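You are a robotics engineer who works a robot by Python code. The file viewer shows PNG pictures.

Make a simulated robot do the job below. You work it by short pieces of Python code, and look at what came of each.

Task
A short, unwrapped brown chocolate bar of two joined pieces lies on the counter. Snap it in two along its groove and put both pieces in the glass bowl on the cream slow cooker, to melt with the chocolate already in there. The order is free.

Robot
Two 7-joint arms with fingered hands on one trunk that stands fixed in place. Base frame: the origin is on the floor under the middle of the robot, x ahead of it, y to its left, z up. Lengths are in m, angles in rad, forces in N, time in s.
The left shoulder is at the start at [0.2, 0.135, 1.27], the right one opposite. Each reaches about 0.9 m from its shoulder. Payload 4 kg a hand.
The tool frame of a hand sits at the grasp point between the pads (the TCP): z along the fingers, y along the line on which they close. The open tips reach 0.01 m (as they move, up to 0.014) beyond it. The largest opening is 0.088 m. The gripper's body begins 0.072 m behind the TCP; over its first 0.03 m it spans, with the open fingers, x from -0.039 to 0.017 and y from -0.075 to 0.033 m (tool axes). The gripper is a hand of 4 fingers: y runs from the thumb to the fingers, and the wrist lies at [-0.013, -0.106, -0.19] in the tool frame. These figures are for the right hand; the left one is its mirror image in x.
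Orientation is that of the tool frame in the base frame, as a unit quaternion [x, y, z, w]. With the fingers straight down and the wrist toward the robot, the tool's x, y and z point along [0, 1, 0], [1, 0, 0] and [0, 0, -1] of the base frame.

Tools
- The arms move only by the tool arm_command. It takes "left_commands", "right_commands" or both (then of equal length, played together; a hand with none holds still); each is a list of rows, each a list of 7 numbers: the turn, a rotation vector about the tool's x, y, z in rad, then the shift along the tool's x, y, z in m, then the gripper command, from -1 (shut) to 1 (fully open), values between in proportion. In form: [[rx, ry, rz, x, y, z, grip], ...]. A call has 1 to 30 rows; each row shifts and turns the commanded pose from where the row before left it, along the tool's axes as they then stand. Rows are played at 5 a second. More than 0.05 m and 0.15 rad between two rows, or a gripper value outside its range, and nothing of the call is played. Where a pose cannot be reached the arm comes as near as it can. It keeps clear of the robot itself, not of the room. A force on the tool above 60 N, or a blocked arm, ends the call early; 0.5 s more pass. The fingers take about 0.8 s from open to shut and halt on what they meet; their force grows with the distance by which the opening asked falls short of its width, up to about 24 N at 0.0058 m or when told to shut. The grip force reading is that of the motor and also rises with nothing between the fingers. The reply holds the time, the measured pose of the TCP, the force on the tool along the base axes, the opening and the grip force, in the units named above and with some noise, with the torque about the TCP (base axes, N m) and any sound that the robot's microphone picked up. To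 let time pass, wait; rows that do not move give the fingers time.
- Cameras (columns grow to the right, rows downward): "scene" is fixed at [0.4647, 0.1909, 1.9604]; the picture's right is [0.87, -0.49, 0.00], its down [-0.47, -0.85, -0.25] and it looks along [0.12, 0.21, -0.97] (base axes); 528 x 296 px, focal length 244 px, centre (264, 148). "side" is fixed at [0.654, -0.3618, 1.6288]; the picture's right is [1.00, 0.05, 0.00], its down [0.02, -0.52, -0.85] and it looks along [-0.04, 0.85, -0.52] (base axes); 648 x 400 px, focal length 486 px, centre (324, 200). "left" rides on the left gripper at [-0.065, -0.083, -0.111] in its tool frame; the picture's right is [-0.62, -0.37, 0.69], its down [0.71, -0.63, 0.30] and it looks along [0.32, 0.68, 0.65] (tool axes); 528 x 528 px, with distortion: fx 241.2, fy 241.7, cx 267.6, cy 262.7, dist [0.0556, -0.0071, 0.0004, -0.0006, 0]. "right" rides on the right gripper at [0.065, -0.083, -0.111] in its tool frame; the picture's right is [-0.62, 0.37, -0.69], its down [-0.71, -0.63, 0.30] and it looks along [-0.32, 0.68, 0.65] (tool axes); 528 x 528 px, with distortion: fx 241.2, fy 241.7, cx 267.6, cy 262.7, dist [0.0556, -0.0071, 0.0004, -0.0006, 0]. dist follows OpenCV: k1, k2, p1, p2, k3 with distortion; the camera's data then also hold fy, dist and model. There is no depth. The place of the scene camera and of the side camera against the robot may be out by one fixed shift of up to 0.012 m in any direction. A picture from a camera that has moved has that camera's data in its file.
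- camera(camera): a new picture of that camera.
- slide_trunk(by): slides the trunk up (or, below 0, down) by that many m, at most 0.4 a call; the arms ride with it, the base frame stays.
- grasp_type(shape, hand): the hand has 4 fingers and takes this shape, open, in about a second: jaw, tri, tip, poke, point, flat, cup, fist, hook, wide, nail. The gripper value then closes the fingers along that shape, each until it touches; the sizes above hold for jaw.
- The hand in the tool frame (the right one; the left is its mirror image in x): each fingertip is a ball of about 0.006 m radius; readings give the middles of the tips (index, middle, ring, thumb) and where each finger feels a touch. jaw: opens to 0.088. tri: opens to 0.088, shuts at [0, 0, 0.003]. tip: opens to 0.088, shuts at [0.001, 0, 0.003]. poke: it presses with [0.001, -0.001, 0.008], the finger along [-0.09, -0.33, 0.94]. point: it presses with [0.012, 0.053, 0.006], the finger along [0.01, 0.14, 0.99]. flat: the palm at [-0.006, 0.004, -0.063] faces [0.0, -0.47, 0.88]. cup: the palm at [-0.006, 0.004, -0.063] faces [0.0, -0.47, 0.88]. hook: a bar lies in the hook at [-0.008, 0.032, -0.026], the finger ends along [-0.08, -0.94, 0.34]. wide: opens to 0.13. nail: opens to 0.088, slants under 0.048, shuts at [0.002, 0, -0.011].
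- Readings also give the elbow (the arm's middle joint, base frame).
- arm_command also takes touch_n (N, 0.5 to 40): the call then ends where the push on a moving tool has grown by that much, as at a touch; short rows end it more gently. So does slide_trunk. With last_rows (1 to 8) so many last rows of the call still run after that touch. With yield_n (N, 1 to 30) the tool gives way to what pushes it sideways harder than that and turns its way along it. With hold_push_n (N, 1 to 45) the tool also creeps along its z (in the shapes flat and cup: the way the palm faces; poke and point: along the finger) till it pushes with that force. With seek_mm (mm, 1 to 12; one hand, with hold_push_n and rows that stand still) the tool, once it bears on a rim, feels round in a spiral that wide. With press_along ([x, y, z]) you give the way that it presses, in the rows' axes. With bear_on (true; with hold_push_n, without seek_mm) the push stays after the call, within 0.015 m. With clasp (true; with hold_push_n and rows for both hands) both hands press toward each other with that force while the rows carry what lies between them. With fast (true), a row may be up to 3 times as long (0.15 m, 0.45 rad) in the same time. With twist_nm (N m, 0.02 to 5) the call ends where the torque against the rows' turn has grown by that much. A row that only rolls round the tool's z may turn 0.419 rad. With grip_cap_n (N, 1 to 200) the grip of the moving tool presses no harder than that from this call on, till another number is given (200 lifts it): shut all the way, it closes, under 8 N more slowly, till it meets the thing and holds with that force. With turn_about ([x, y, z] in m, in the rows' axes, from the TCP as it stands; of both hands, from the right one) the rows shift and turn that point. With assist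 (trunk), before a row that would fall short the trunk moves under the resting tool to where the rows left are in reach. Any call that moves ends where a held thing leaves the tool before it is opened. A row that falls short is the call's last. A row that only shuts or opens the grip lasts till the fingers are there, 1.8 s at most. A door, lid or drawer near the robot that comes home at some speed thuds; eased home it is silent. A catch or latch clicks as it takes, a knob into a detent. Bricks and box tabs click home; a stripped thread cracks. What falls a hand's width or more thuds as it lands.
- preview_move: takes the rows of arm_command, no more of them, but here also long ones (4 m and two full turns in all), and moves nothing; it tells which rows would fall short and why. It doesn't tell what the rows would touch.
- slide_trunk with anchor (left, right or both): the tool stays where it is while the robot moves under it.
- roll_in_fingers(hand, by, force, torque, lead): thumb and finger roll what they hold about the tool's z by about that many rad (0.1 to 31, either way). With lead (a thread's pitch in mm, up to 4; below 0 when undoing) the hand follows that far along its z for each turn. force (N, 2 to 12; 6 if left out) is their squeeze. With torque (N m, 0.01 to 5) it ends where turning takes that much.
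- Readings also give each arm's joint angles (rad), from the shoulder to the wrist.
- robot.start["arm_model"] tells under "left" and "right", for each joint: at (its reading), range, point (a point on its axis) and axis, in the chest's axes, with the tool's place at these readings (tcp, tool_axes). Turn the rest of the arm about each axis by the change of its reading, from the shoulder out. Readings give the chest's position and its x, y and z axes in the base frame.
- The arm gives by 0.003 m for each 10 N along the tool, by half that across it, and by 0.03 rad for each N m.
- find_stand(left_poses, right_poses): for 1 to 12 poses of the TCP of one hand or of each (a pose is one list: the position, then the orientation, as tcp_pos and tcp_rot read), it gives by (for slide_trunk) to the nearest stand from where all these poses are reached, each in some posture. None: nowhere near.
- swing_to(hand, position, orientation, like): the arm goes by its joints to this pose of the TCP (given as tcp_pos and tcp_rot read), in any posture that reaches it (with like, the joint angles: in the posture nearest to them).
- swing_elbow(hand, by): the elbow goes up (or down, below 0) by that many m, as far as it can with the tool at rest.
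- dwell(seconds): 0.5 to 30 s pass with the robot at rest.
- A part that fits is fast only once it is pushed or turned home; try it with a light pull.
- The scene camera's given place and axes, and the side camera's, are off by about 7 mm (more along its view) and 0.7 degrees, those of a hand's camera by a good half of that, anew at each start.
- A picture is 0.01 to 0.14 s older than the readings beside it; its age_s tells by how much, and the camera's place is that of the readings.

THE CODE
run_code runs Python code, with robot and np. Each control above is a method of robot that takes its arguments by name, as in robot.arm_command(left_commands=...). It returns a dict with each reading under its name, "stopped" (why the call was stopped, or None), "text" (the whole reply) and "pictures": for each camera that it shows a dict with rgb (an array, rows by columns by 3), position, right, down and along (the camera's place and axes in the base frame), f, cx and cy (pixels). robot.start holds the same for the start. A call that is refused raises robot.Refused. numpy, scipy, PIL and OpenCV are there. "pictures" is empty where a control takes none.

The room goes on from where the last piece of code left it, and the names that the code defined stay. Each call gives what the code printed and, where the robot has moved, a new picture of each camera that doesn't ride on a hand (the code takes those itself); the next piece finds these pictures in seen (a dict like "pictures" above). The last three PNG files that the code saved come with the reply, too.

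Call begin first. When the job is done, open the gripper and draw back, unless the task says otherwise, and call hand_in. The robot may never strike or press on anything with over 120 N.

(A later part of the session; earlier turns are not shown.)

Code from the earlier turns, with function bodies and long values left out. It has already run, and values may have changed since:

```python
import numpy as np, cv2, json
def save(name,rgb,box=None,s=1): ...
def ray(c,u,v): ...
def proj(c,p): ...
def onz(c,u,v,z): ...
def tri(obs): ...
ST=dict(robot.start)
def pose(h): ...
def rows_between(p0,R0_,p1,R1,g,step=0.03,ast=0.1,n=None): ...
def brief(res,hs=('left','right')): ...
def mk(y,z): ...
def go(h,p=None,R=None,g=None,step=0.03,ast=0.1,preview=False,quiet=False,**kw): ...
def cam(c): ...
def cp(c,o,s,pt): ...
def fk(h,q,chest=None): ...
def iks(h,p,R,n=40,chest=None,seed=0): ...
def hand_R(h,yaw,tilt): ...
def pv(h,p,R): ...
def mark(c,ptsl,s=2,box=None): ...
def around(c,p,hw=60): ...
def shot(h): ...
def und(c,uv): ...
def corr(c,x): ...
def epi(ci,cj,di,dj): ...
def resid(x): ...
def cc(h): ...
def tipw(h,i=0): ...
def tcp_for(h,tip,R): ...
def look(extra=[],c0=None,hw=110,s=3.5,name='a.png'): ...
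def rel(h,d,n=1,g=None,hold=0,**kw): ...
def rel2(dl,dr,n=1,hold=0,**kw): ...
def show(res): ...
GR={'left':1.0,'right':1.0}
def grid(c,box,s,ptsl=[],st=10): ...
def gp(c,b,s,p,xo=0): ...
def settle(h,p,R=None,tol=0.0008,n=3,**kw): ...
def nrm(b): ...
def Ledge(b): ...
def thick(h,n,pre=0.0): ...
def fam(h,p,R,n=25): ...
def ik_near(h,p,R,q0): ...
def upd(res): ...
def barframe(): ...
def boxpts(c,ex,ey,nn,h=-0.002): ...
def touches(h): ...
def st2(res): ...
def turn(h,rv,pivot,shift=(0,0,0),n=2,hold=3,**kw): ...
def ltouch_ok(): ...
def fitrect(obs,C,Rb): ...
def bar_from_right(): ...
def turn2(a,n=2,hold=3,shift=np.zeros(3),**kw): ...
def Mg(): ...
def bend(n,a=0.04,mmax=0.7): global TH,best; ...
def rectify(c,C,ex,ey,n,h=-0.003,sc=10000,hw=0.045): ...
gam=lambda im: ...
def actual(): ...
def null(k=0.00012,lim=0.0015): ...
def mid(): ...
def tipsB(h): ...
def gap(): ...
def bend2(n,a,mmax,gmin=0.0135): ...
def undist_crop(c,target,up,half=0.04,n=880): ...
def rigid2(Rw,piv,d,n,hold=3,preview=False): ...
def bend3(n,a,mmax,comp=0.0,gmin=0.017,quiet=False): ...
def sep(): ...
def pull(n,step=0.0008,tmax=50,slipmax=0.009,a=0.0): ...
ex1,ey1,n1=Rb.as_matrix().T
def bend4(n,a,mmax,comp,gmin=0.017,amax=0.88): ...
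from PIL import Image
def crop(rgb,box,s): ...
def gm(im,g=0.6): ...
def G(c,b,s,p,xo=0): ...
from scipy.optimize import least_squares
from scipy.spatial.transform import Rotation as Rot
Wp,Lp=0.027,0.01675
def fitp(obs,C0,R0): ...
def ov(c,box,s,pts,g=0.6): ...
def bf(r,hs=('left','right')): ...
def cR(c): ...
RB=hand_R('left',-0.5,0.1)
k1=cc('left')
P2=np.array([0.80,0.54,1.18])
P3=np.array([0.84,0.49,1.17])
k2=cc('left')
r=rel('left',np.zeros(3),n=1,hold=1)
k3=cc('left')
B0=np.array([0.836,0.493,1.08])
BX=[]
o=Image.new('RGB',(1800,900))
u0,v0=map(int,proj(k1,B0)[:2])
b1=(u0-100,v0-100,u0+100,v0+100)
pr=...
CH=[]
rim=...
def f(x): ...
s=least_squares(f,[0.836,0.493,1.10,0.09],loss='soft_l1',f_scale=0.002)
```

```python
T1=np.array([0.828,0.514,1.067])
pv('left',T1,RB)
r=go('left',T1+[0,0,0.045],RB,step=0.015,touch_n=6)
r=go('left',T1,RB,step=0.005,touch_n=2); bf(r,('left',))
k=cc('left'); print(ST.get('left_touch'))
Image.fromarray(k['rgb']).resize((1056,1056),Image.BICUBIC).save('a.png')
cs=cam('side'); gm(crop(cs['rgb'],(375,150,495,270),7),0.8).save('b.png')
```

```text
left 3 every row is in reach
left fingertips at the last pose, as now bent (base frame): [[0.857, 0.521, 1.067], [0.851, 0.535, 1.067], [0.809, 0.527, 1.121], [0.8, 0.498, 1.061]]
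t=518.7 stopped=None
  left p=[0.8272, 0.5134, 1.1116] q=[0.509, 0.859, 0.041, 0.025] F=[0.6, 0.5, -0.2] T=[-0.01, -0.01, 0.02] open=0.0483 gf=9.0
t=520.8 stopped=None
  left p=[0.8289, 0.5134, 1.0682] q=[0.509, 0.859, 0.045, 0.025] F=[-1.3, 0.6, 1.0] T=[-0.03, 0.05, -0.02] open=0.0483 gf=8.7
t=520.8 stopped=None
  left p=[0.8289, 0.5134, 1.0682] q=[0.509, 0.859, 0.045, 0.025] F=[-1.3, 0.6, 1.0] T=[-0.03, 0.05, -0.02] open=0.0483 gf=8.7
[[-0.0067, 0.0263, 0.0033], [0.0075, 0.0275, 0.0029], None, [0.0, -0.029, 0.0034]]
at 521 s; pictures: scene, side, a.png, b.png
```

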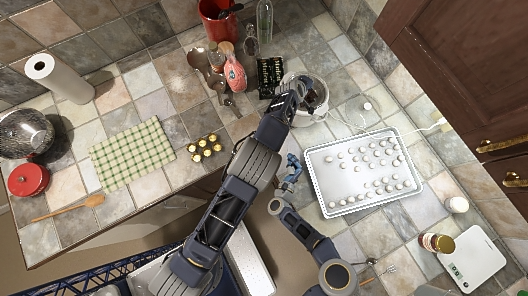

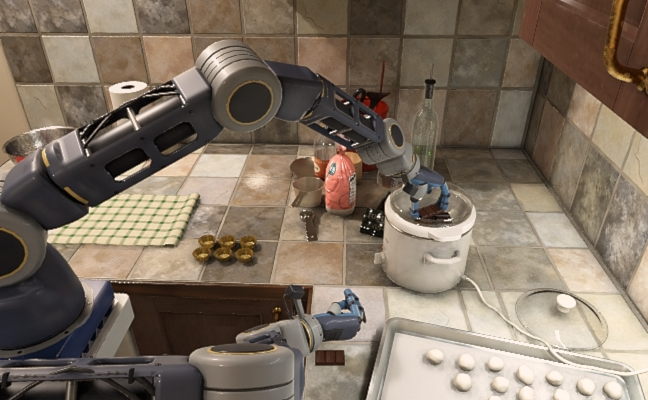

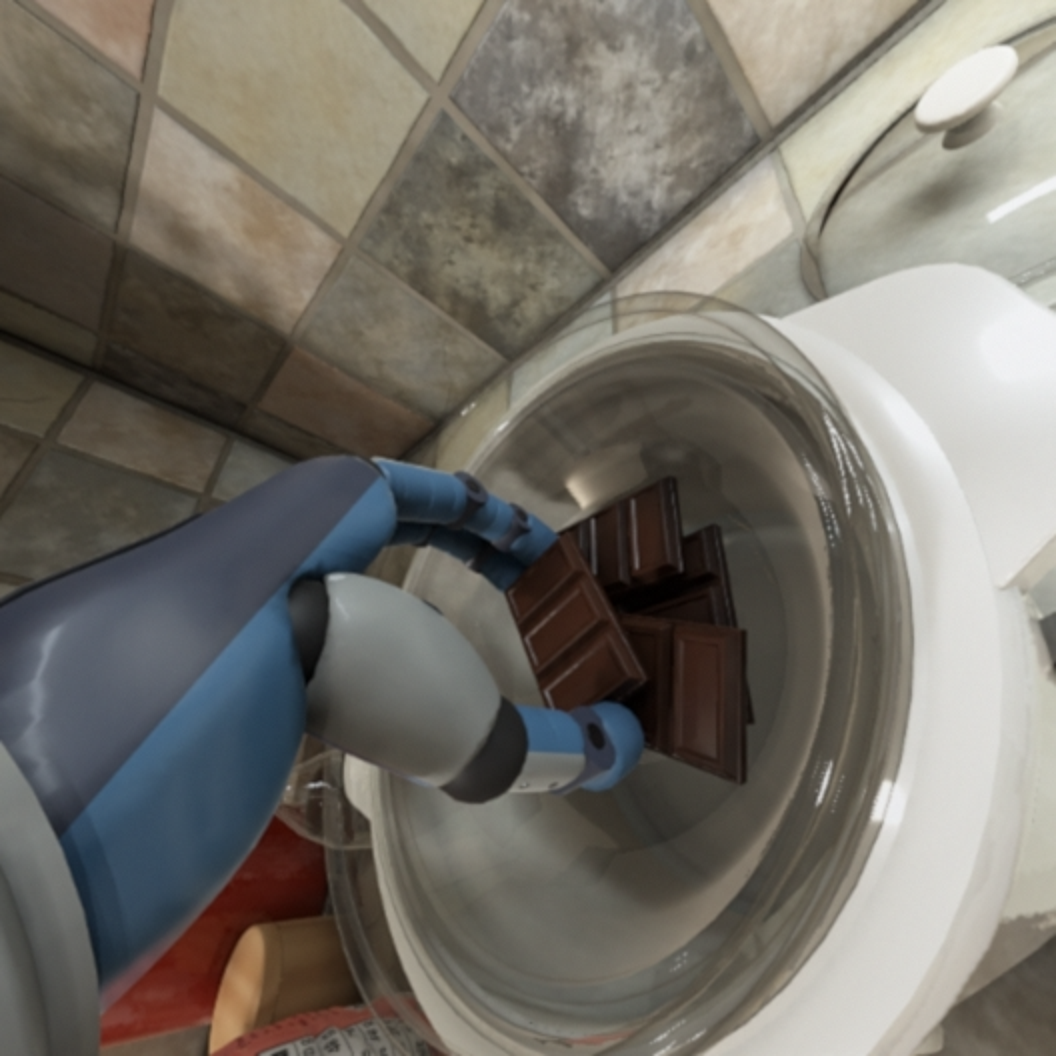

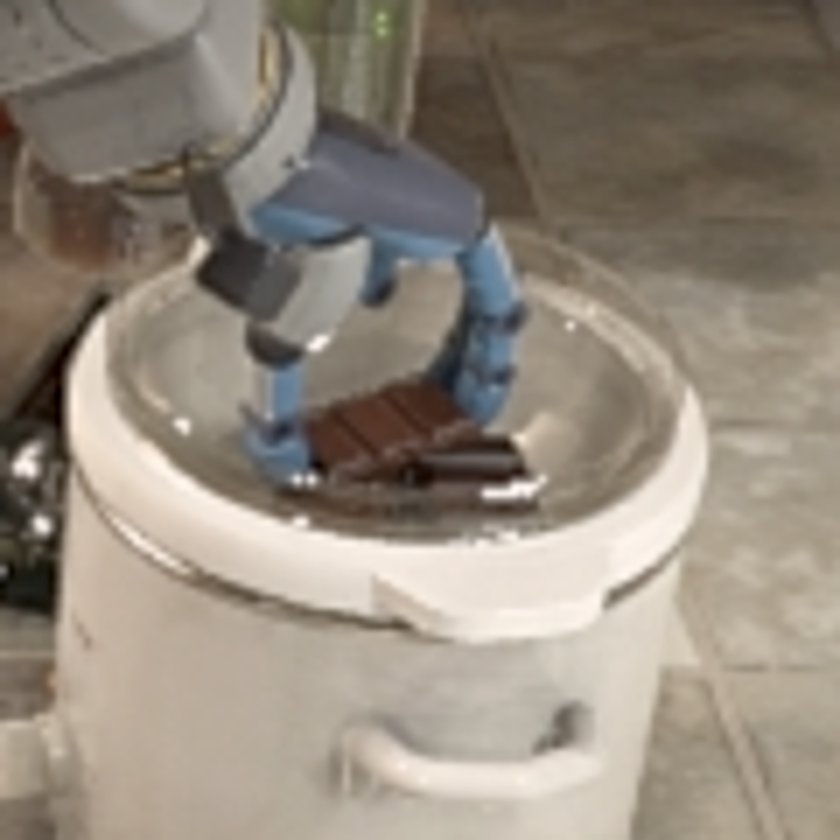

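```python
r=rel('left',np.zeros(3),n=1,g=0.45,hold=3); bf(r,('left',)); print(ST.get('left_touch'))
r=rel('left',np.array([0,0,0.02]),n=4); 
r=rel('left',np.array([0,0,0.07]),n=4,hold=1); bf(r,('left',)); print(ST.get('left_touch'))
k=cc('left'); Image.fromarray(k['rgb']).resize((1056,1056),Image.BICUBIC).save('a.png')
```

```text
t=522.5 stopped=None
  left p=[0.8272, 0.5139, 1.0665] q=[0.509, 0.859, 0.045, 0.025] F=[0.2, 0.0, -0.4] T=[0.04, 0.01, 0.0] open=0.0619 gf=0.0
None
t=524.9 stopped=None
  left p=[0.8274, 0.5138, 1.1565] q=[0.509, 0.859, 0.044, 0.025] F=[0.3, -0.1, -0.5] T=[-0.01, 0.04, 0.01] open=0.0621 gf=0.0
None
at 525 s; pictures: scene, side, a.png
```

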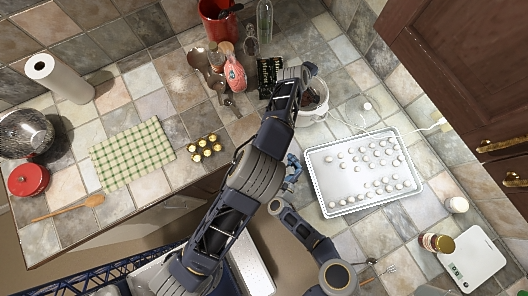

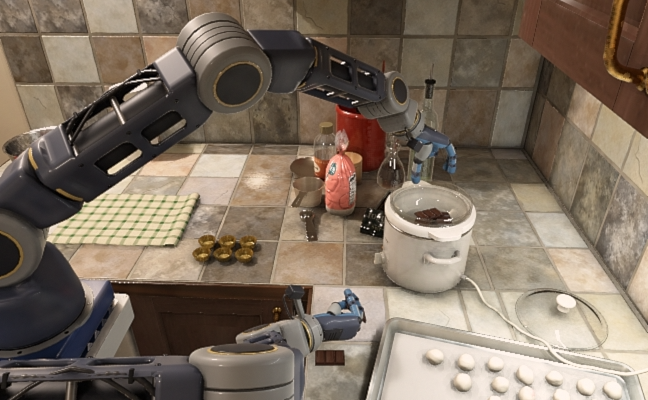

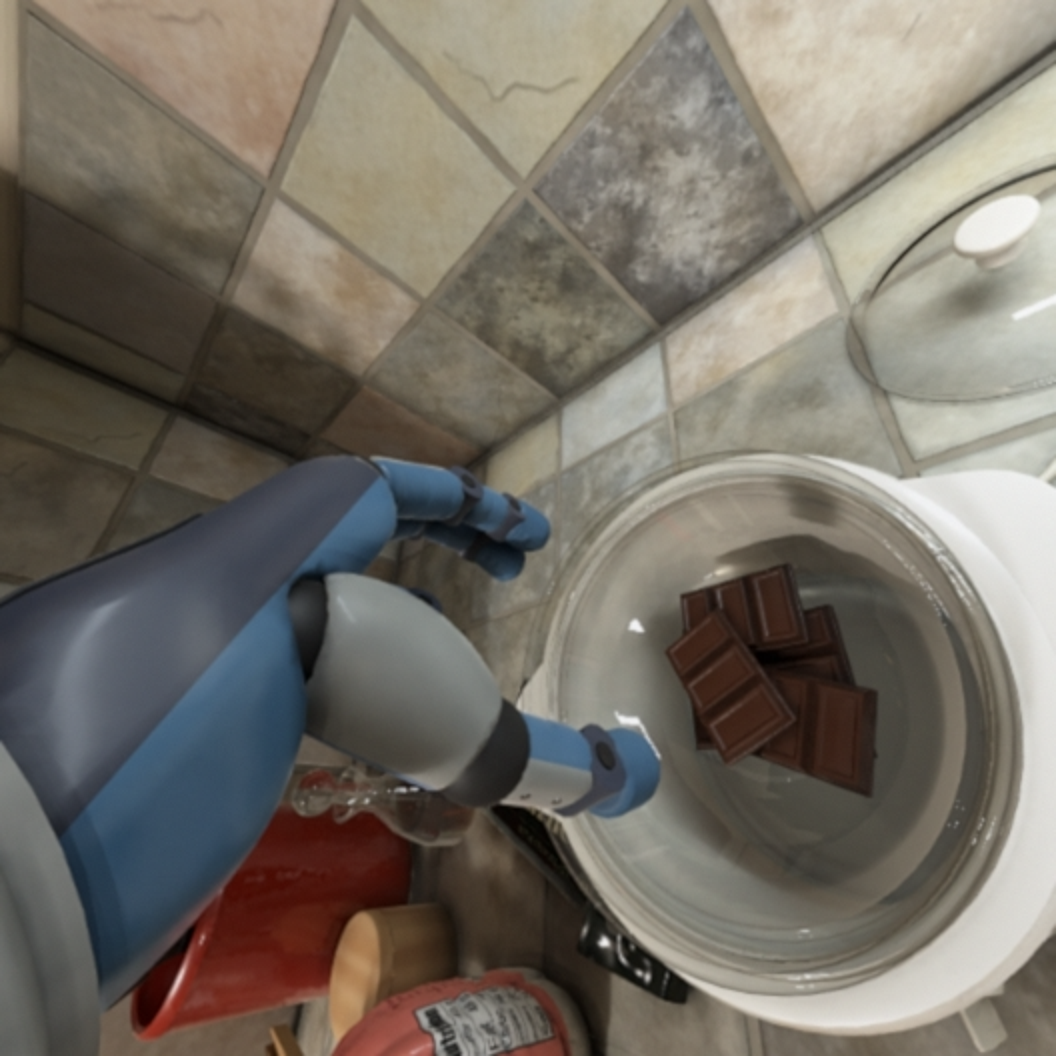

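```python
pR,RR=pose('right')
Rn=Rot.from_rotvec(-0.6*ey1)*RR; pn=np.array([0.665,0.31,1.03])
pv('right',pn,Rn); print('wrist',pn+Rn.apply([-0.013,-0.106,-0.19]),'cam',pn+Rn.apply([0.065,-0.083,-0.111]),'ring side',pn+Rn.apply([-0.039,-0.05,-0.09]))
RL=hand_R('left',-0.3,-0.15)
pv('left',np.array([0.68,0.40,1.15]),RL)
```

```text
right 5 every row is in reach
right fingertips at the last pose, as now bent (base frame): [[0.654, 0.31, 1.031], [0.668, 0.315, 1.024], [0.655, 0.261, 0.998], [0.674, 0.305, 1.016]]
wrist [0.5262 0.1609 0.9526] cam [0.543  0.2194 1.0482] ring side [0.6091 0.2436 0.9623]
left 5 every row is in reach
left fingertips at the last pose, as now bent (base frame): [[0.718, 0.404, 1.142], [0.713, 0.418, 1.142], [0.675, 0.421, 1.198], [0.643, 0.389, 1.154]]
at 525 s; pictures: scene, side
```

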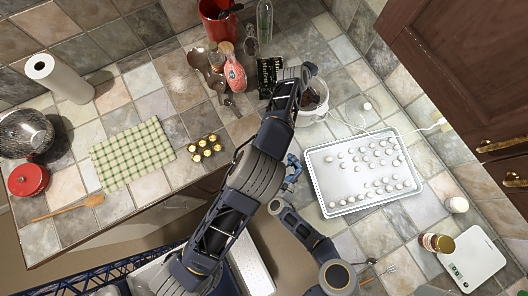

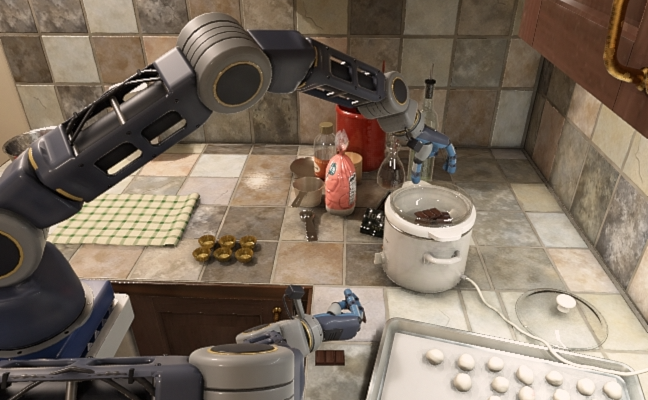

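```python
r=go('left',np.array([0.68,0.42,1.17]),RL,g=0.65,step=0.03,ast=0.08)
r=rel('right',np.array([0,-0.01,0.05]),n=4)
pn=np.array([0.665,0.31,1.06]); pv('right',pn,Rn)
r=go('right',pn,Rn,step=0.01,ast=0.06); bf(r); print(ST['right_fingertips'],ST.get('right_touch'),ST['right_joint angles'])
r=go('left',np.array([0.675,0.385,1.10]),RL,step=0.02); r=rel('left',np.zeros(3),n=1,hold=1)
kL=cc('left'); kR=cc('right')
C2=pose('right')[0]+np.array([0.005,-0.012,-0.01])
u0,v0=map(int,proj(kL,C2)[:2]); bl=(u0-90,v0-90,u0+90,v0+90); br=(210,240,370,400)
o=Image.new('RGB',(1700,900)); o.paste(ov(kL,bl,5,[],0.55),(0,0)); o.paste(ov(kR,br,5,[],0.55),(900,0)); o.save('a.png'); print(bl)
```

```text
t=526.6 stopped=None
  left p=[0.6793, 0.4181, 1.1705] q=[0.594, 0.801, -0.06, -0.044] F=[0.2, -0.1, -0.1] T=[0.0, -0.01, 0.01] open=0.0702 gf=0.0
right 5 every row is in reach
right fingertips at the last pose, as now bent (base frame): [[0.655, 0.31, 1.061], [0.669, 0.315, 1.055], [0.656, 0.261, 1.028], [0.674, 0.305, 1.047]]
t=530.4 stopped=None
  right p=[0.6651, 0.3111, 1.0609] q=[0.441, 0.45, 0.668, -0.396] F=[0.4, 0.2, 0.1] T=[-0.02, 0.0, -0.01] open=0.0002 gf=24.4
t=530.4 stopped=None
  left p=[0.6797, 0.4183, 1.1706] q=[0.594, 0.801, -0.06, -0.044] F=[0.4, -0.8, 0.0] T=[-0.01, 0.0, 0.01] open=0.0702 gf=0.1
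  right p=[0.6651, 0.3111, 1.0609] q=[0.441, 0.45, 0.668, -0.396] F=[0.4, 0.2, 0.1] T=[-0.02, 0.0, -0.01] open=0.0002 gf=24.4
[[0.004, -0.0093, -0.0019], [-0.0067, 0.0002, 0.0038], [-0.0215, -0.0028, -0.056], [-0.0156, 0.0059, -0.0044]] [[0.0009, -0.0042, -0.0143], [-0.0071, 0.0032, -0.0006], None, [-0.015, 0.0062, -0.0053]] [-0.14, 1.639, 0.764, 1.62, -0.649, -1.546, 0.789]
t=531.7 stopped=None
  left p=[0.6751, 0.3891, 1.102] q=[0.59, 0.804, -0.061, -0.045] F=[-0.1, 0.0, 0.4] T=[-0.01, -0.01, 0.02] open=0.0702 gf=0.0
(359, 178, 539, 358)
at 532 s; pictures: scene, side, a.png
```

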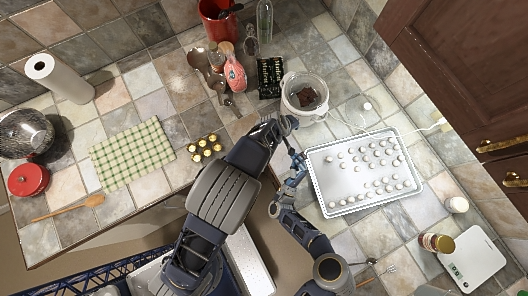

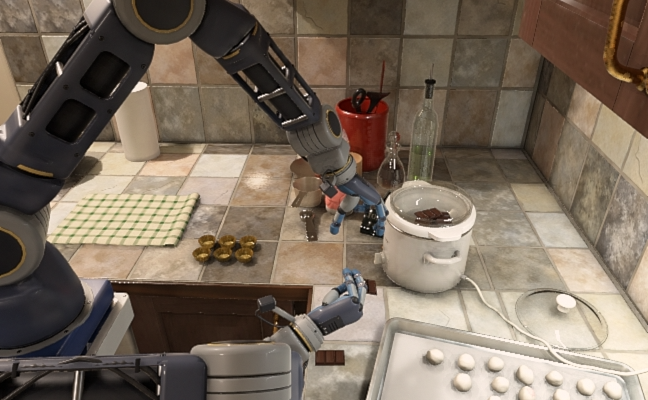

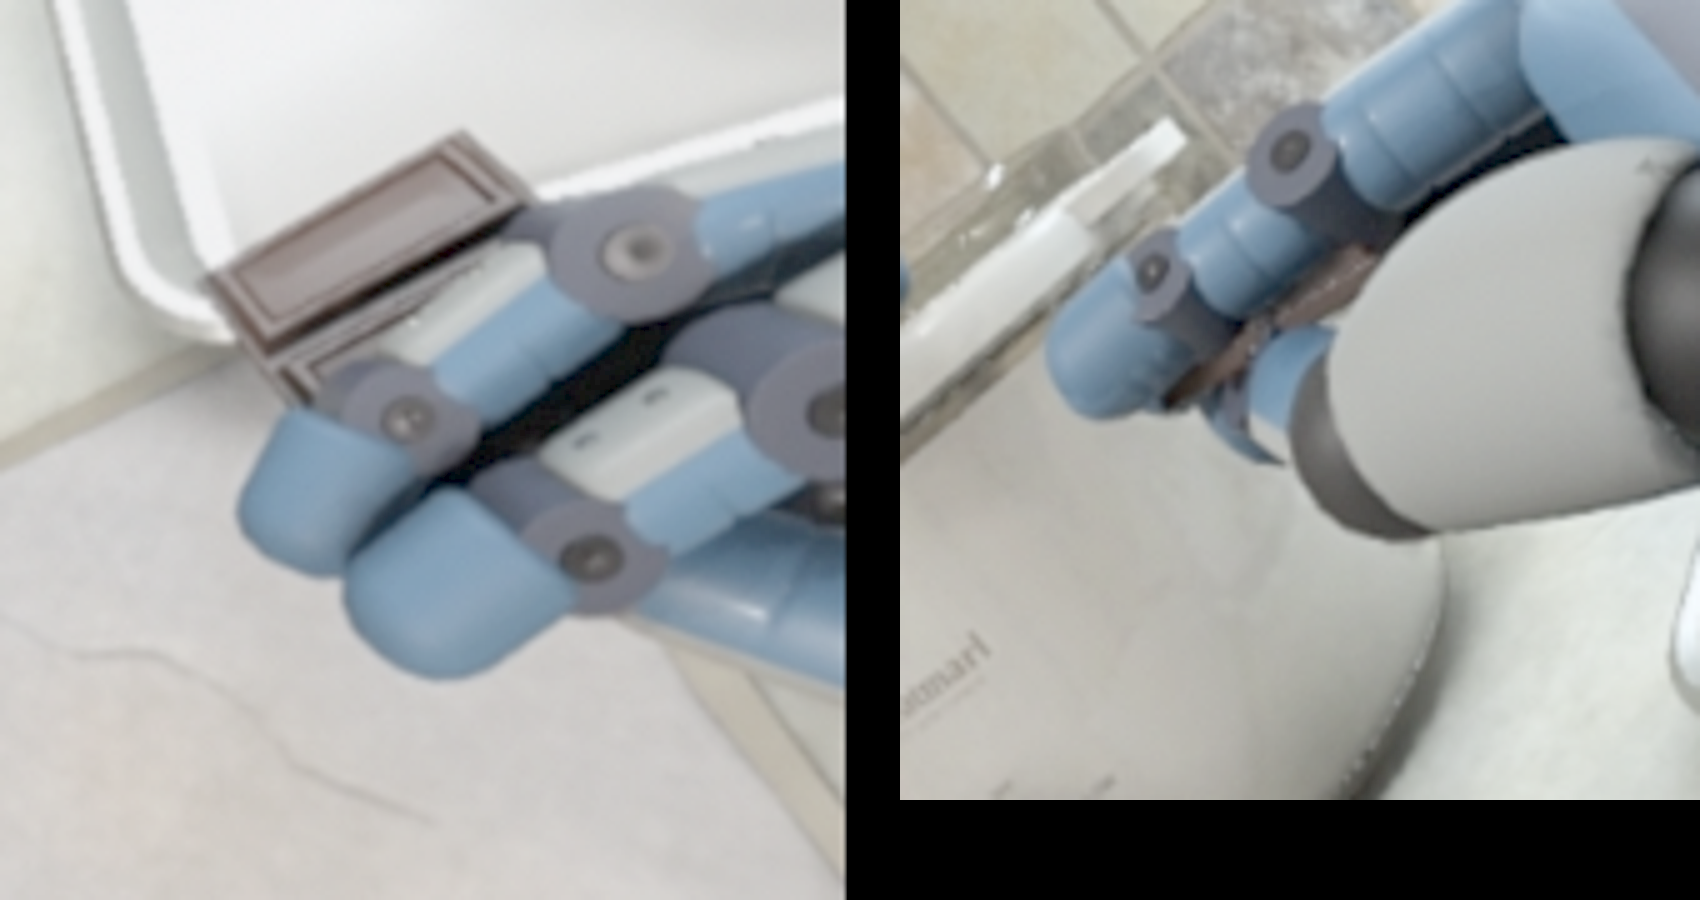

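```python
kA=kL; bA=bl
r=go('left',np.array([0.70,0.335,1.13]),RL,step=0.02); r=rel('left',np.zeros(3),n=1,hold=1)
kB=cc('left')
u0,v0=map(int,proj(kB,C2+[0.01,0,0])[:2]); bB=(u0-75,v0-75,u0+75,v0+75)
r=go('left',np.array([0.64,0.42,1.10]),hand_R('left',0.7,-0.1),step=0.02,ast=0.1); r=rel('left',np.zeros(3),n=1,hold=1)
kC=cc('left')
u0,v0=map(int,proj(kC,C2+[0.01,0,0])[:2]); bC=(u0-64,v0-64,u0+64,v0+64)
o=Image.new('RGB',(1800,900)); o.paste(ov(kB,bB,6,[],0.55),(0,0)); o.paste(ov(kC,bC,7,[],0.55),(900,0)); o.save('a.png'); print(bB,bC,ST['left_joint angles'])
print([ (j['range']) for j in robot.start['arm_model']['left']['joints']] if 'joints' in robot.start['arm_model']['left'] else robot.start['arm_model']['left'])
```

```text
t=533.5 stopped=None
  left p=[0.7005, 0.333, 1.1269] q=[0.594, 0.801, -0.06, -0.045] F=[0.5, -0.2, -0.9] T=[0.03, 0.0, 0.03] open=0.0702 gf=0.1
t=536.4 stopped=None
  left p=[0.6401, 0.4205, 1.1019] q=[0.906, 0.421, -0.02, -0.044] F=[0.4, -0.2, 0.7] T=[0.02, -0.01, 0.03] open=0.0702 gf=0.0
(304, 251, 454, 401) (238, 116, 366, 244) [0.796, 0.74, 0.07, 1.646, 0.712, 0.82, -1.957]
{'at': [1.02625, -0.1124, -0.2981, 2.10452, 0.68382, 1.07861, -1.63852], 'range': [[-2.16421, 2.16421], [-1.46608, 2.05949], [-2.56563, 2.56563], [0.03491, 2.56563], [-2.86234, 2.86234], [-2.00713, 2.00713], [-3.00197, 3.00197]], 'point': [[-0.001, 0.1348, -0.1495], [-0.0011, 0.1347, 0.0005], [-0.0075, 0.1243, 0.1079], [-0.0134, 0.1358, 0.3626], [0.0135, 0.2408, 0.354], [0.0651, 0.4319, 0.2643], [0.1072, 0.4319, 0.2084]], 'axis': [[-0.0009, -0.0002, 1.0], [-0.8553, 0.5181, -0.0006], [0.059, 0.0962, -0.9936], [-0.9688, 0.2456, -0.0337], [-0.2373, -0.8794, 0.4128], [-0.7963, -0.0673, -0.6012], [-0.6025, 0.0, 0.7981]], 'slides': [False, False, False, False, False, False, False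], 'tcp': [0.1711, 0.4193, 0.0746], 'tool_axes': [[0.0003, 1.0, 0.0003], [1.0, -0.0003, 0.0009], [0.0009, 0.0003, -1.0]]}
at 537 s; pictures: scene, side, a.png
```

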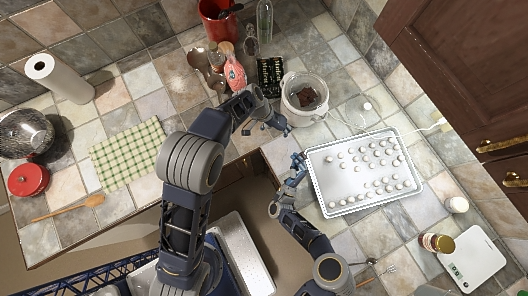

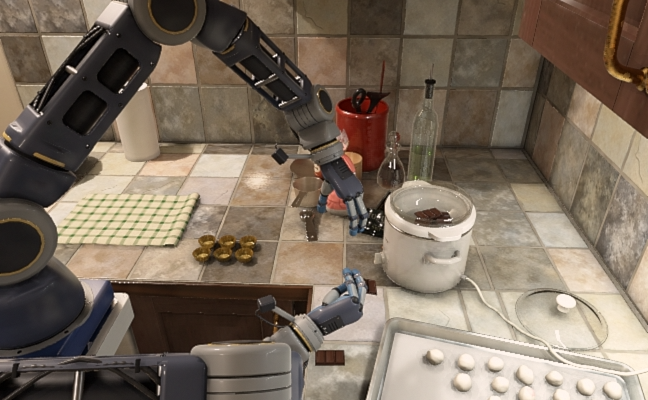

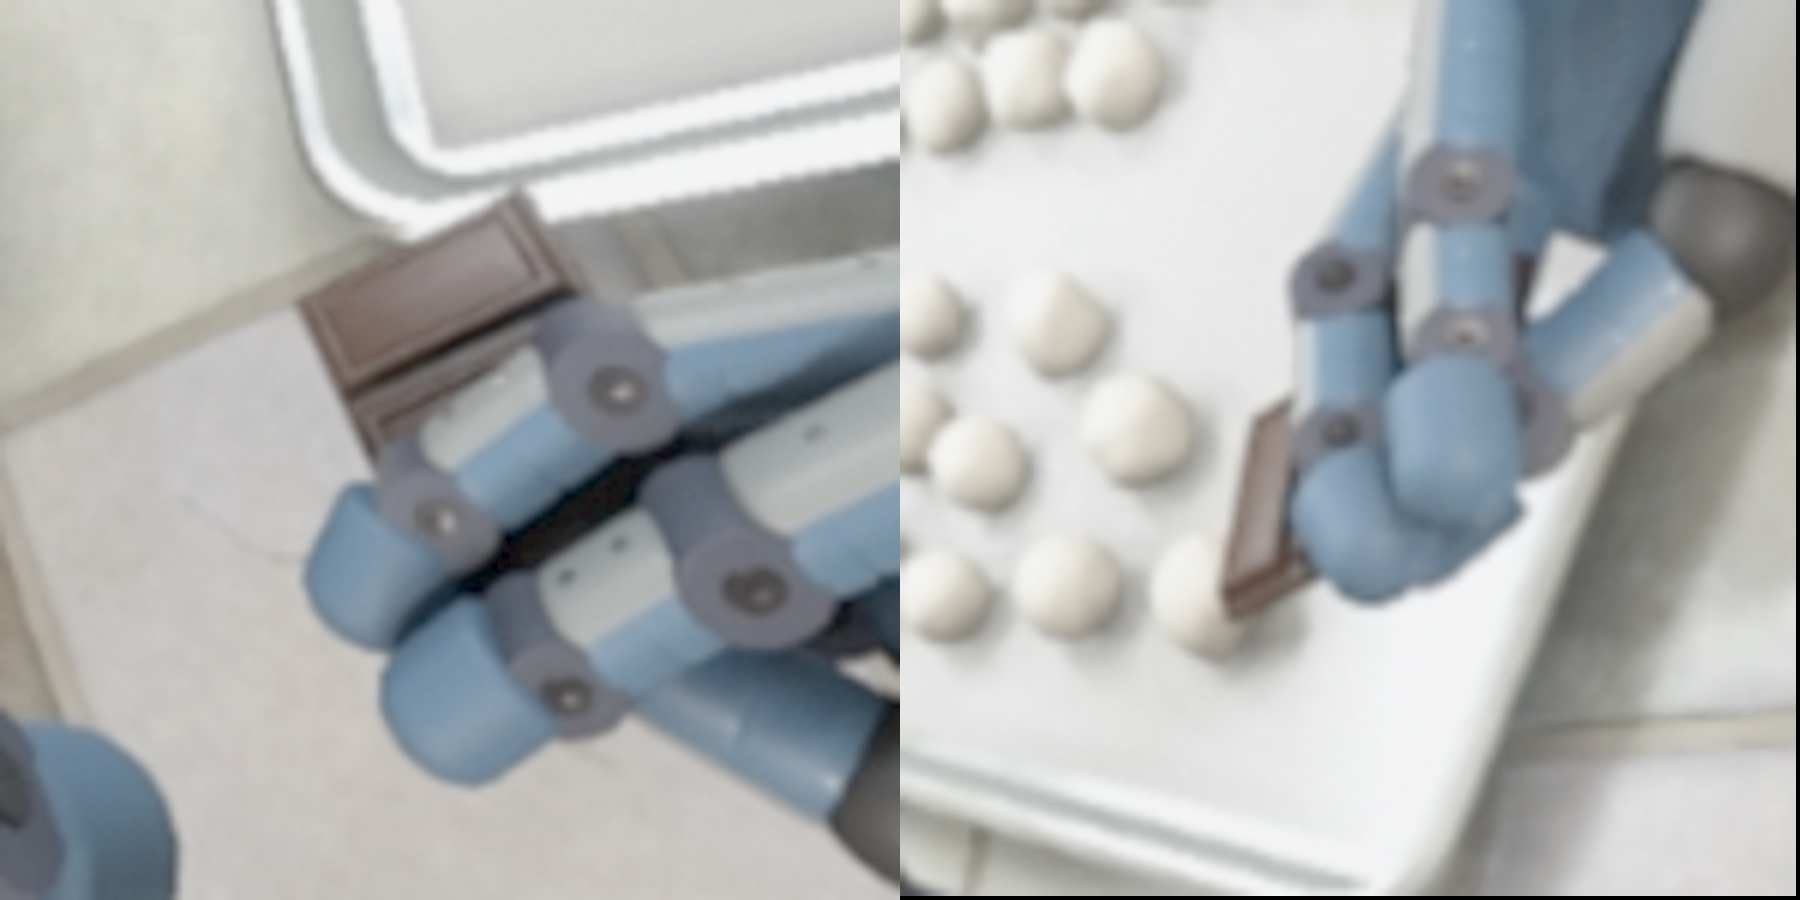

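```python
obs=[((Wp,Lp,-0.001),G(kA,bA,5,(203,275))),((Wp,-Lp,-0.001),G(kA,bA,5,(462,126))),
     ((Wp,Lp,-0.001),G(kB,bB,6,(299,301))),((Wp,-Lp,-0.001),G(kB,bB,6,(519,187))),
     ((Wp,Lp,-0.003),G(kC,bC,7,(1228,621),900)),((Wp-0.001,Lp-0.001,0.002),G(kC,bC,7,(1223,580),900)),((Wp,-Lp,-0.001),G(kC,bC,7,(1254,415),900)),
     ((0.009,Lp,0.0),G(kA,bA,5,(262,366))),((0.009,Lp,0.0),G(kB,bB,6,(347,400))),((0.009,-Lp,0.0),G(kB,bB,6,(580,287))),((0.009,-Lp,0.0),G(kA,bA,5,(538,202))),
     ((-Wp,Lp,-0.003),G(kR,br,5,(1168,411),900))]
R0=Rot.from_rotvec([0,0,0.2])*Rot.from_rotvec([0,0.29,0])
Cq,Rq,e=fitp(obs,C2,R0); print(Cq,Rq.as_matrix().T,np.round(e,1))
u2,v2,n2=Rq.as_matrix().T
loc=lambda p:np.round(Rq.inv().apply(p-Cq),4)
p,R=pose('right')
print('tips',[loc(p+R.apply(t)) for t in ST['right_fingertips']]); print('touch',[loc(p+R.apply(t)) for t in ST['right_touch'] if t is not None])
for nm,pa,pb,pc in [('midPIP',(633,252),(618,392),(1332,275)),('midDIP',(405,420),(437,520),(1340,430)),('idxDIP',(592,558),(565,695),(1462,335))]:
    t=tri([G(kA,bA,5,pa),G(kB,bB,6,pb),G(kC,bC,7,pc,900)]); print(nm,loc(t[0]),t[1])
print('right cam',loc(p+R.apply([0.065,-0.083,-0.111])),'knuckle',loc(p+R.apply([0,0.025,-0.075])),loc(p+R.apply([-0.025,0.025,-0.075])))
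Rh=mk(-v2,-n2); Ph=Cq+0.018*u2+0.002*n2
pv('left',Ph+0.06*n2,Rh); pv('left',Ph,Rh); print('wrist',Ph+Rh.apply([0.013,-0.106,-0.19]))
```

```text
[0.6839 0.2939 1.0479] [[ 0.9477  0.0657 -0.3123]
 [-0.0707  0.9975 -0.0047]
 [ 0.3112  0.0266  0.95  ]] [-2.3  1.1 -1.2 -1.2 -0.1 -0.7  0.7 -1.7  2.4 -0.7 -0.2  2.4  1.4 -1.1
 -1.8 -0.1 -0.9  1.   1.4  0.1  2.5 -0.3 -0.1  0. ]
tips [array([-0.0306,  0.0195,  0.0049]), array([-0.0157,  0.0228,  0.0029]), array([-0.0224, -0.0301, -0.0281]), array([-0.0078,  0.0129, -0.0031])]
touch [array([-0.0276,  0.0073,  0.0018]), array([-0.0131,  0.0176,  0.0024]), array([-0.008 ,  0.0144, -0.0029])]
midPIP [-0.0087 -0.0152  0.0116] [0.0007, 0.0007, 0.0014]
midDIP [-0.0133  0.0085  0.0103] [0.0007, 0.0005, 0.0011]
idxDIP [-0.0336  0.0043  0.0087] [0.0009, 0.0006, 0.0013]
right cam [-0.1477 -0.0634 -0.0165] knuckle [-0.0175 -0.06   -0.002 ] [-0.0028 -0.0571 -0.022 ]
left 7 every row is in reach
left fingertips at the last pose, as now bent (base frame): [[0.715, 0.254, 1.099], [0.729, 0.255, 1.095], [0.754, 0.305, 1.138], [0.717, 0.339, 1.098]]
left 7 every row is in reach
left fingertips at the last pose, as now bent (base frame): [[0.696, 0.253, 1.042], [0.71, 0.254, 1.037], [0.736, 0.303, 1.081], [0.698, 0.338, 1.04]]
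wrist [0.7656 0.4068 1.2201]
at 537 s; pictures: scene, side
```

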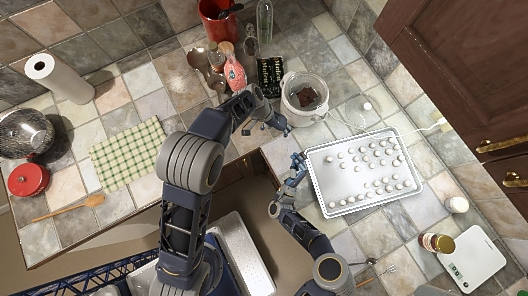

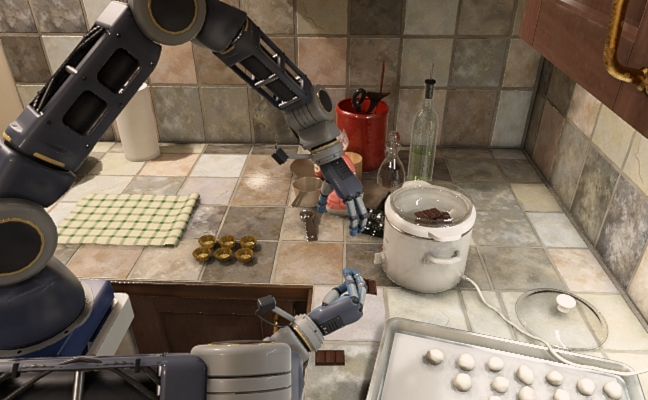

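```python
r=robot.grasp_type(shape='tip',hand='left'); upd(r); GR['left']=1
r=rel('left',np.zeros(3),n=1,g=0.2,hold=3); print(ST['left_opening'],ST['left_fingertips'])
Ph=Cq+0.0175*u2+0.002*n2
r=go('left',Ph+0.075*n2+0.02*v2,Rh,step=0.02,ast=0.08)
r=go('left',Ph+0.032*n2,Rh,step=0.008,touch_n=4); r=rel('left',np.zeros(3),n=1,hold=1); bf(r); print(ST['left_joint angles'])
kL=cc('left'); kR=cc('right')
cor=[Cq+Rq.apply([a*Wp,b*Lp,-0.001]) for a in(-1,1) for b in(-1,1)]
u0,v0=map(int,proj(kL,Ph)[:2]); bl=(u0-90,v0-100,u0+90,v0+80); br=(170,200,370,400)
o=Image.new('RGB',(1700,900)); o.paste(ov(kL,bl,5,cor,0.55),(0,0)); o.paste(ov(kR,br,4,cor,0.55),(900,0)); o.save('a.png'); print(bl)
cs=cam('side'); gm(crop(cs['rgb'],(310,220,410,320),8),0.7).save('b.png')
```

```text
0.0538 [[-0.0007, 0.0324, 0.0041], [0.0072, -0.003, -0.0405], [0.0213, -0.007, -0.046], [0.0005, -0.0332, 0.0026]]
t=542.0 stopped=None
  left p=[0.7232, 0.3179, 1.1166] q=[0.987, 0.036, -0.156, 0.006] F=[-0.5, -0.1, 0.2] T=[0.0, 0.02, 0.02] open=0.0538 gf=0.0
t=544.4 stopped=None
  left p=[0.7115, 0.2936, 1.0716] q=[0.987, 0.033, -0.156, 0.006] F=[-0.2, 0.3, -0.3] T=[-0.01, -0.01, 0.0] open=0.0538 gf=0.0
t=544.9 stopped=None
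  left p=[0.7115, 0.2938, 1.0717] q=[0.987, 0.033, -0.157, 0.005] F=[1.1, -0.7, 0.4] T=[0.01, -0.02, -0.02] open=0.0538 gf=0.0
  right p=[0.6653, 0.3111, 1.0609] q=[0.441, 0.45, 0.668, -0.396] F=[-0.5, -0.1, -0.4] T=[-0.01, 0.03, -0.01] open=0.0002 gf=23.7
[0.508, 1.134, 0.152, 0.997, 0.37, 1.524, -1.922]
(216, 223, 396, 403)
at 545 s; pictures: scene, side, a.png, b.png
```

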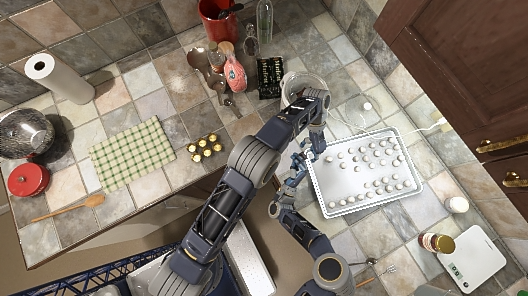

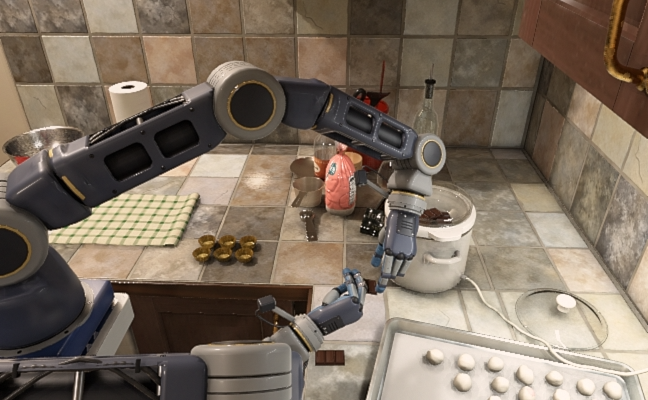

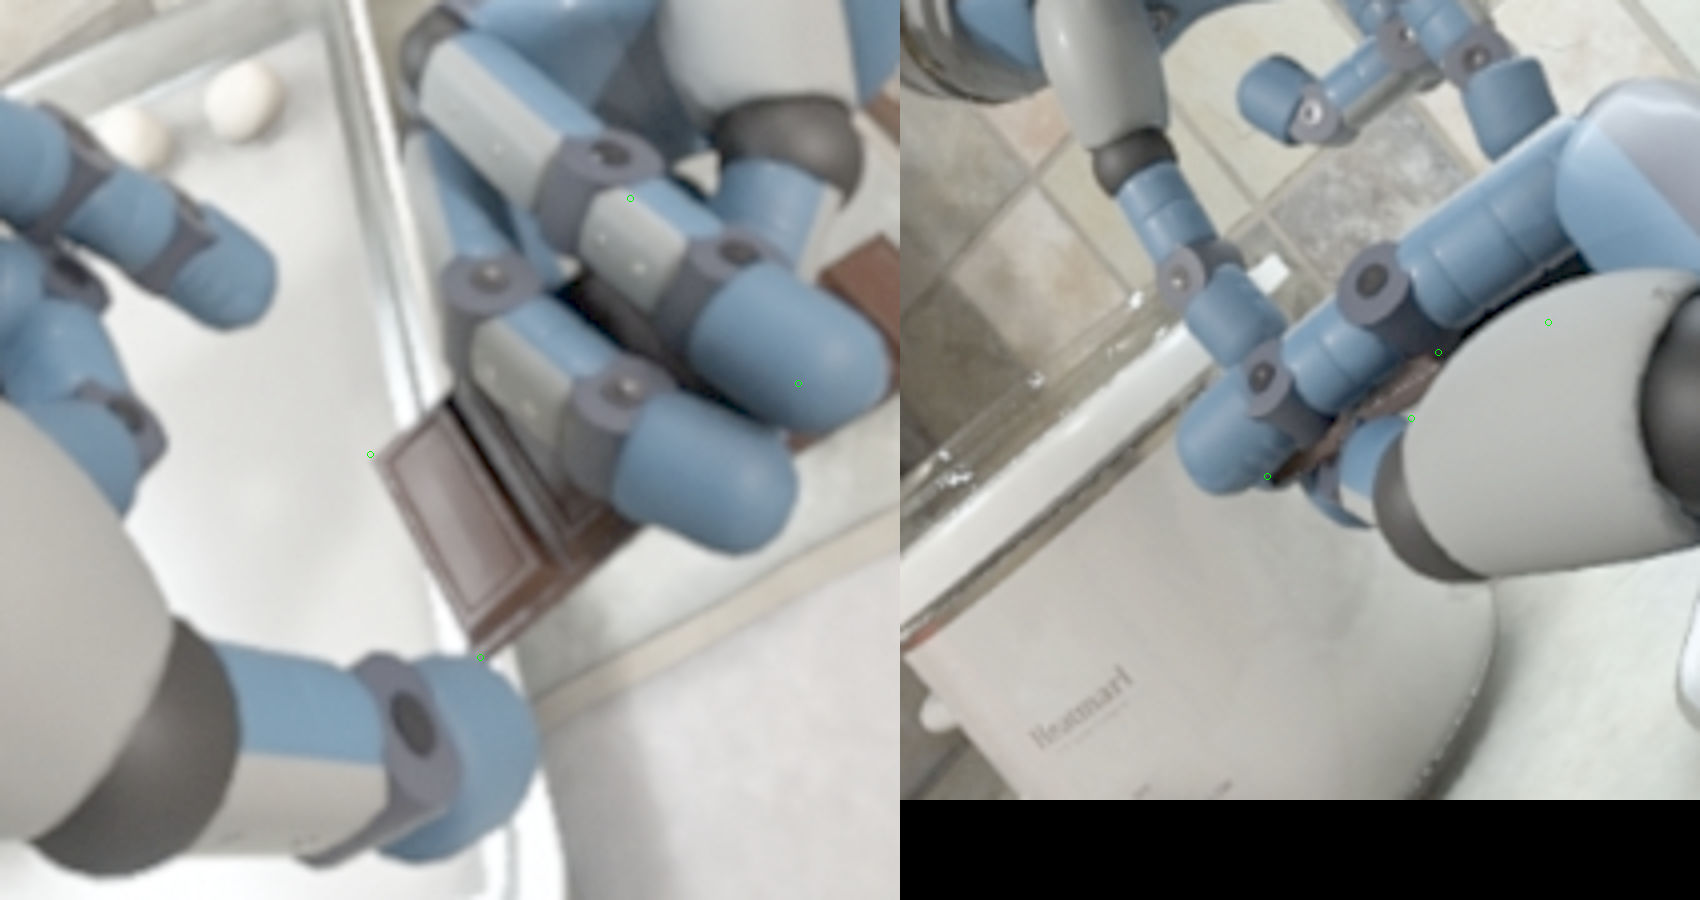

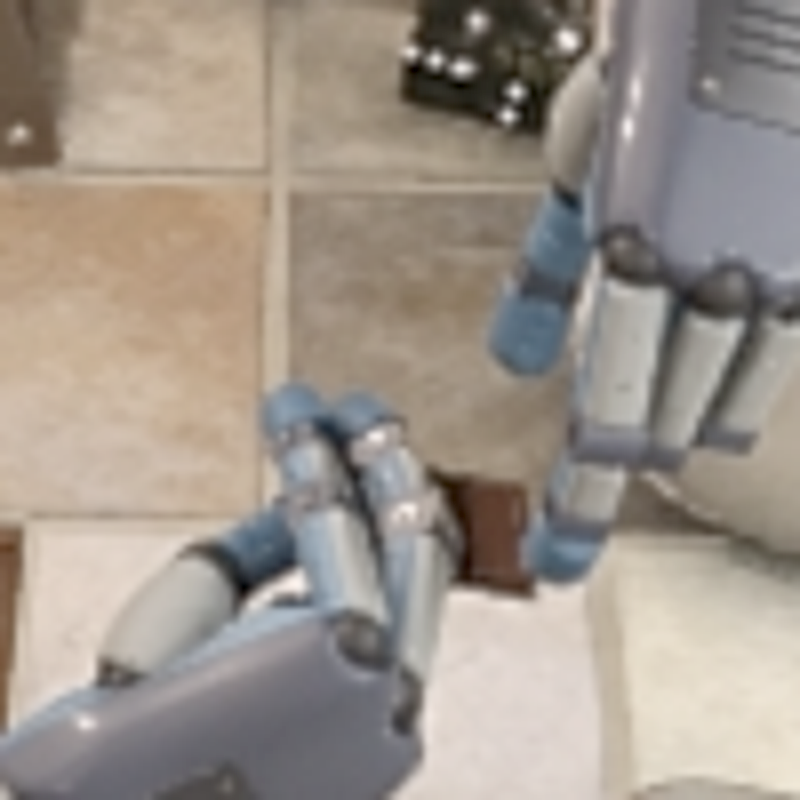

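```python
r=go('left',Ph,Rh,step=0.005,touch_n=3)
if not r['stopped']:
    settle('left',Ph,Rh)
    print(loc(pose('left')[0]))
    r=rel('left',np.zeros(3),n=1,g=-1,hold=5,grip_cap_n=6)
bf(r); print(ST['left_fingertips'],ST.get('left_touch')); print(ST['right_fingertips'],ST.get('right_touch'))
kL=cc('left'); kR=cc('right')
o=Image.new('RGB',(1700,900)); o.paste(ov(kL,bl,5,cor,0.55),(0,0)); o.paste(ov(kR,br,4,cor,0.55),(900,0)); o.save('a.png')
```

```text
t=546.6 stopped=None
  left p=[0.6997, 0.2953, 1.0445] q=[0.987, 0.033, -0.16, 0.009] F=[-0.2, -0.7, -0.6] T=[0.01, 0.01, 0.0] open=0.0538 gf=0.0
[0.0179 0.0001 0.0019]
t=550.4 stopped=None
  left p=[0.7014, 0.295, 1.0438] q=[0.987, 0.032, -0.159, 0.006] F=[-0.7, 0.1, 0.1] T=[0.01, 0.02, -0.02] open=0.0279 gf=5.8
  right p=[0.6653, 0.3114, 1.0611] q=[0.441, 0.45, 0.668, -0.397] F=[0.0, 0.2, 0.4] T=[0.0, -0.03, 0.02] open=0.0002 gf=24.3
[[-0.0002, 0.0192, 0.0032], [0.0061, -0.0028, -0.0486], [0.0212, -0.005, -0.0539], [0.0, -0.0216, 0.0026]] [[0.0003, 0.0164, 0.003], None, None, [0.0004, -0.0191, 0.0022]]
[[0.004, -0.0093, -0.0019], [-0.0072, 0.0005, 0.0037], [-0.0215, -0.0028, -0.056], [-0.015, 0.006, -0.0055]] [[0.0013, -0.0036, -0.0139], [-0.0081, 0.0037, 0.0005], None, [-0.0154, 0.007, -0.0037]]
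at 550 s; pictures: scene, side, a.png
```

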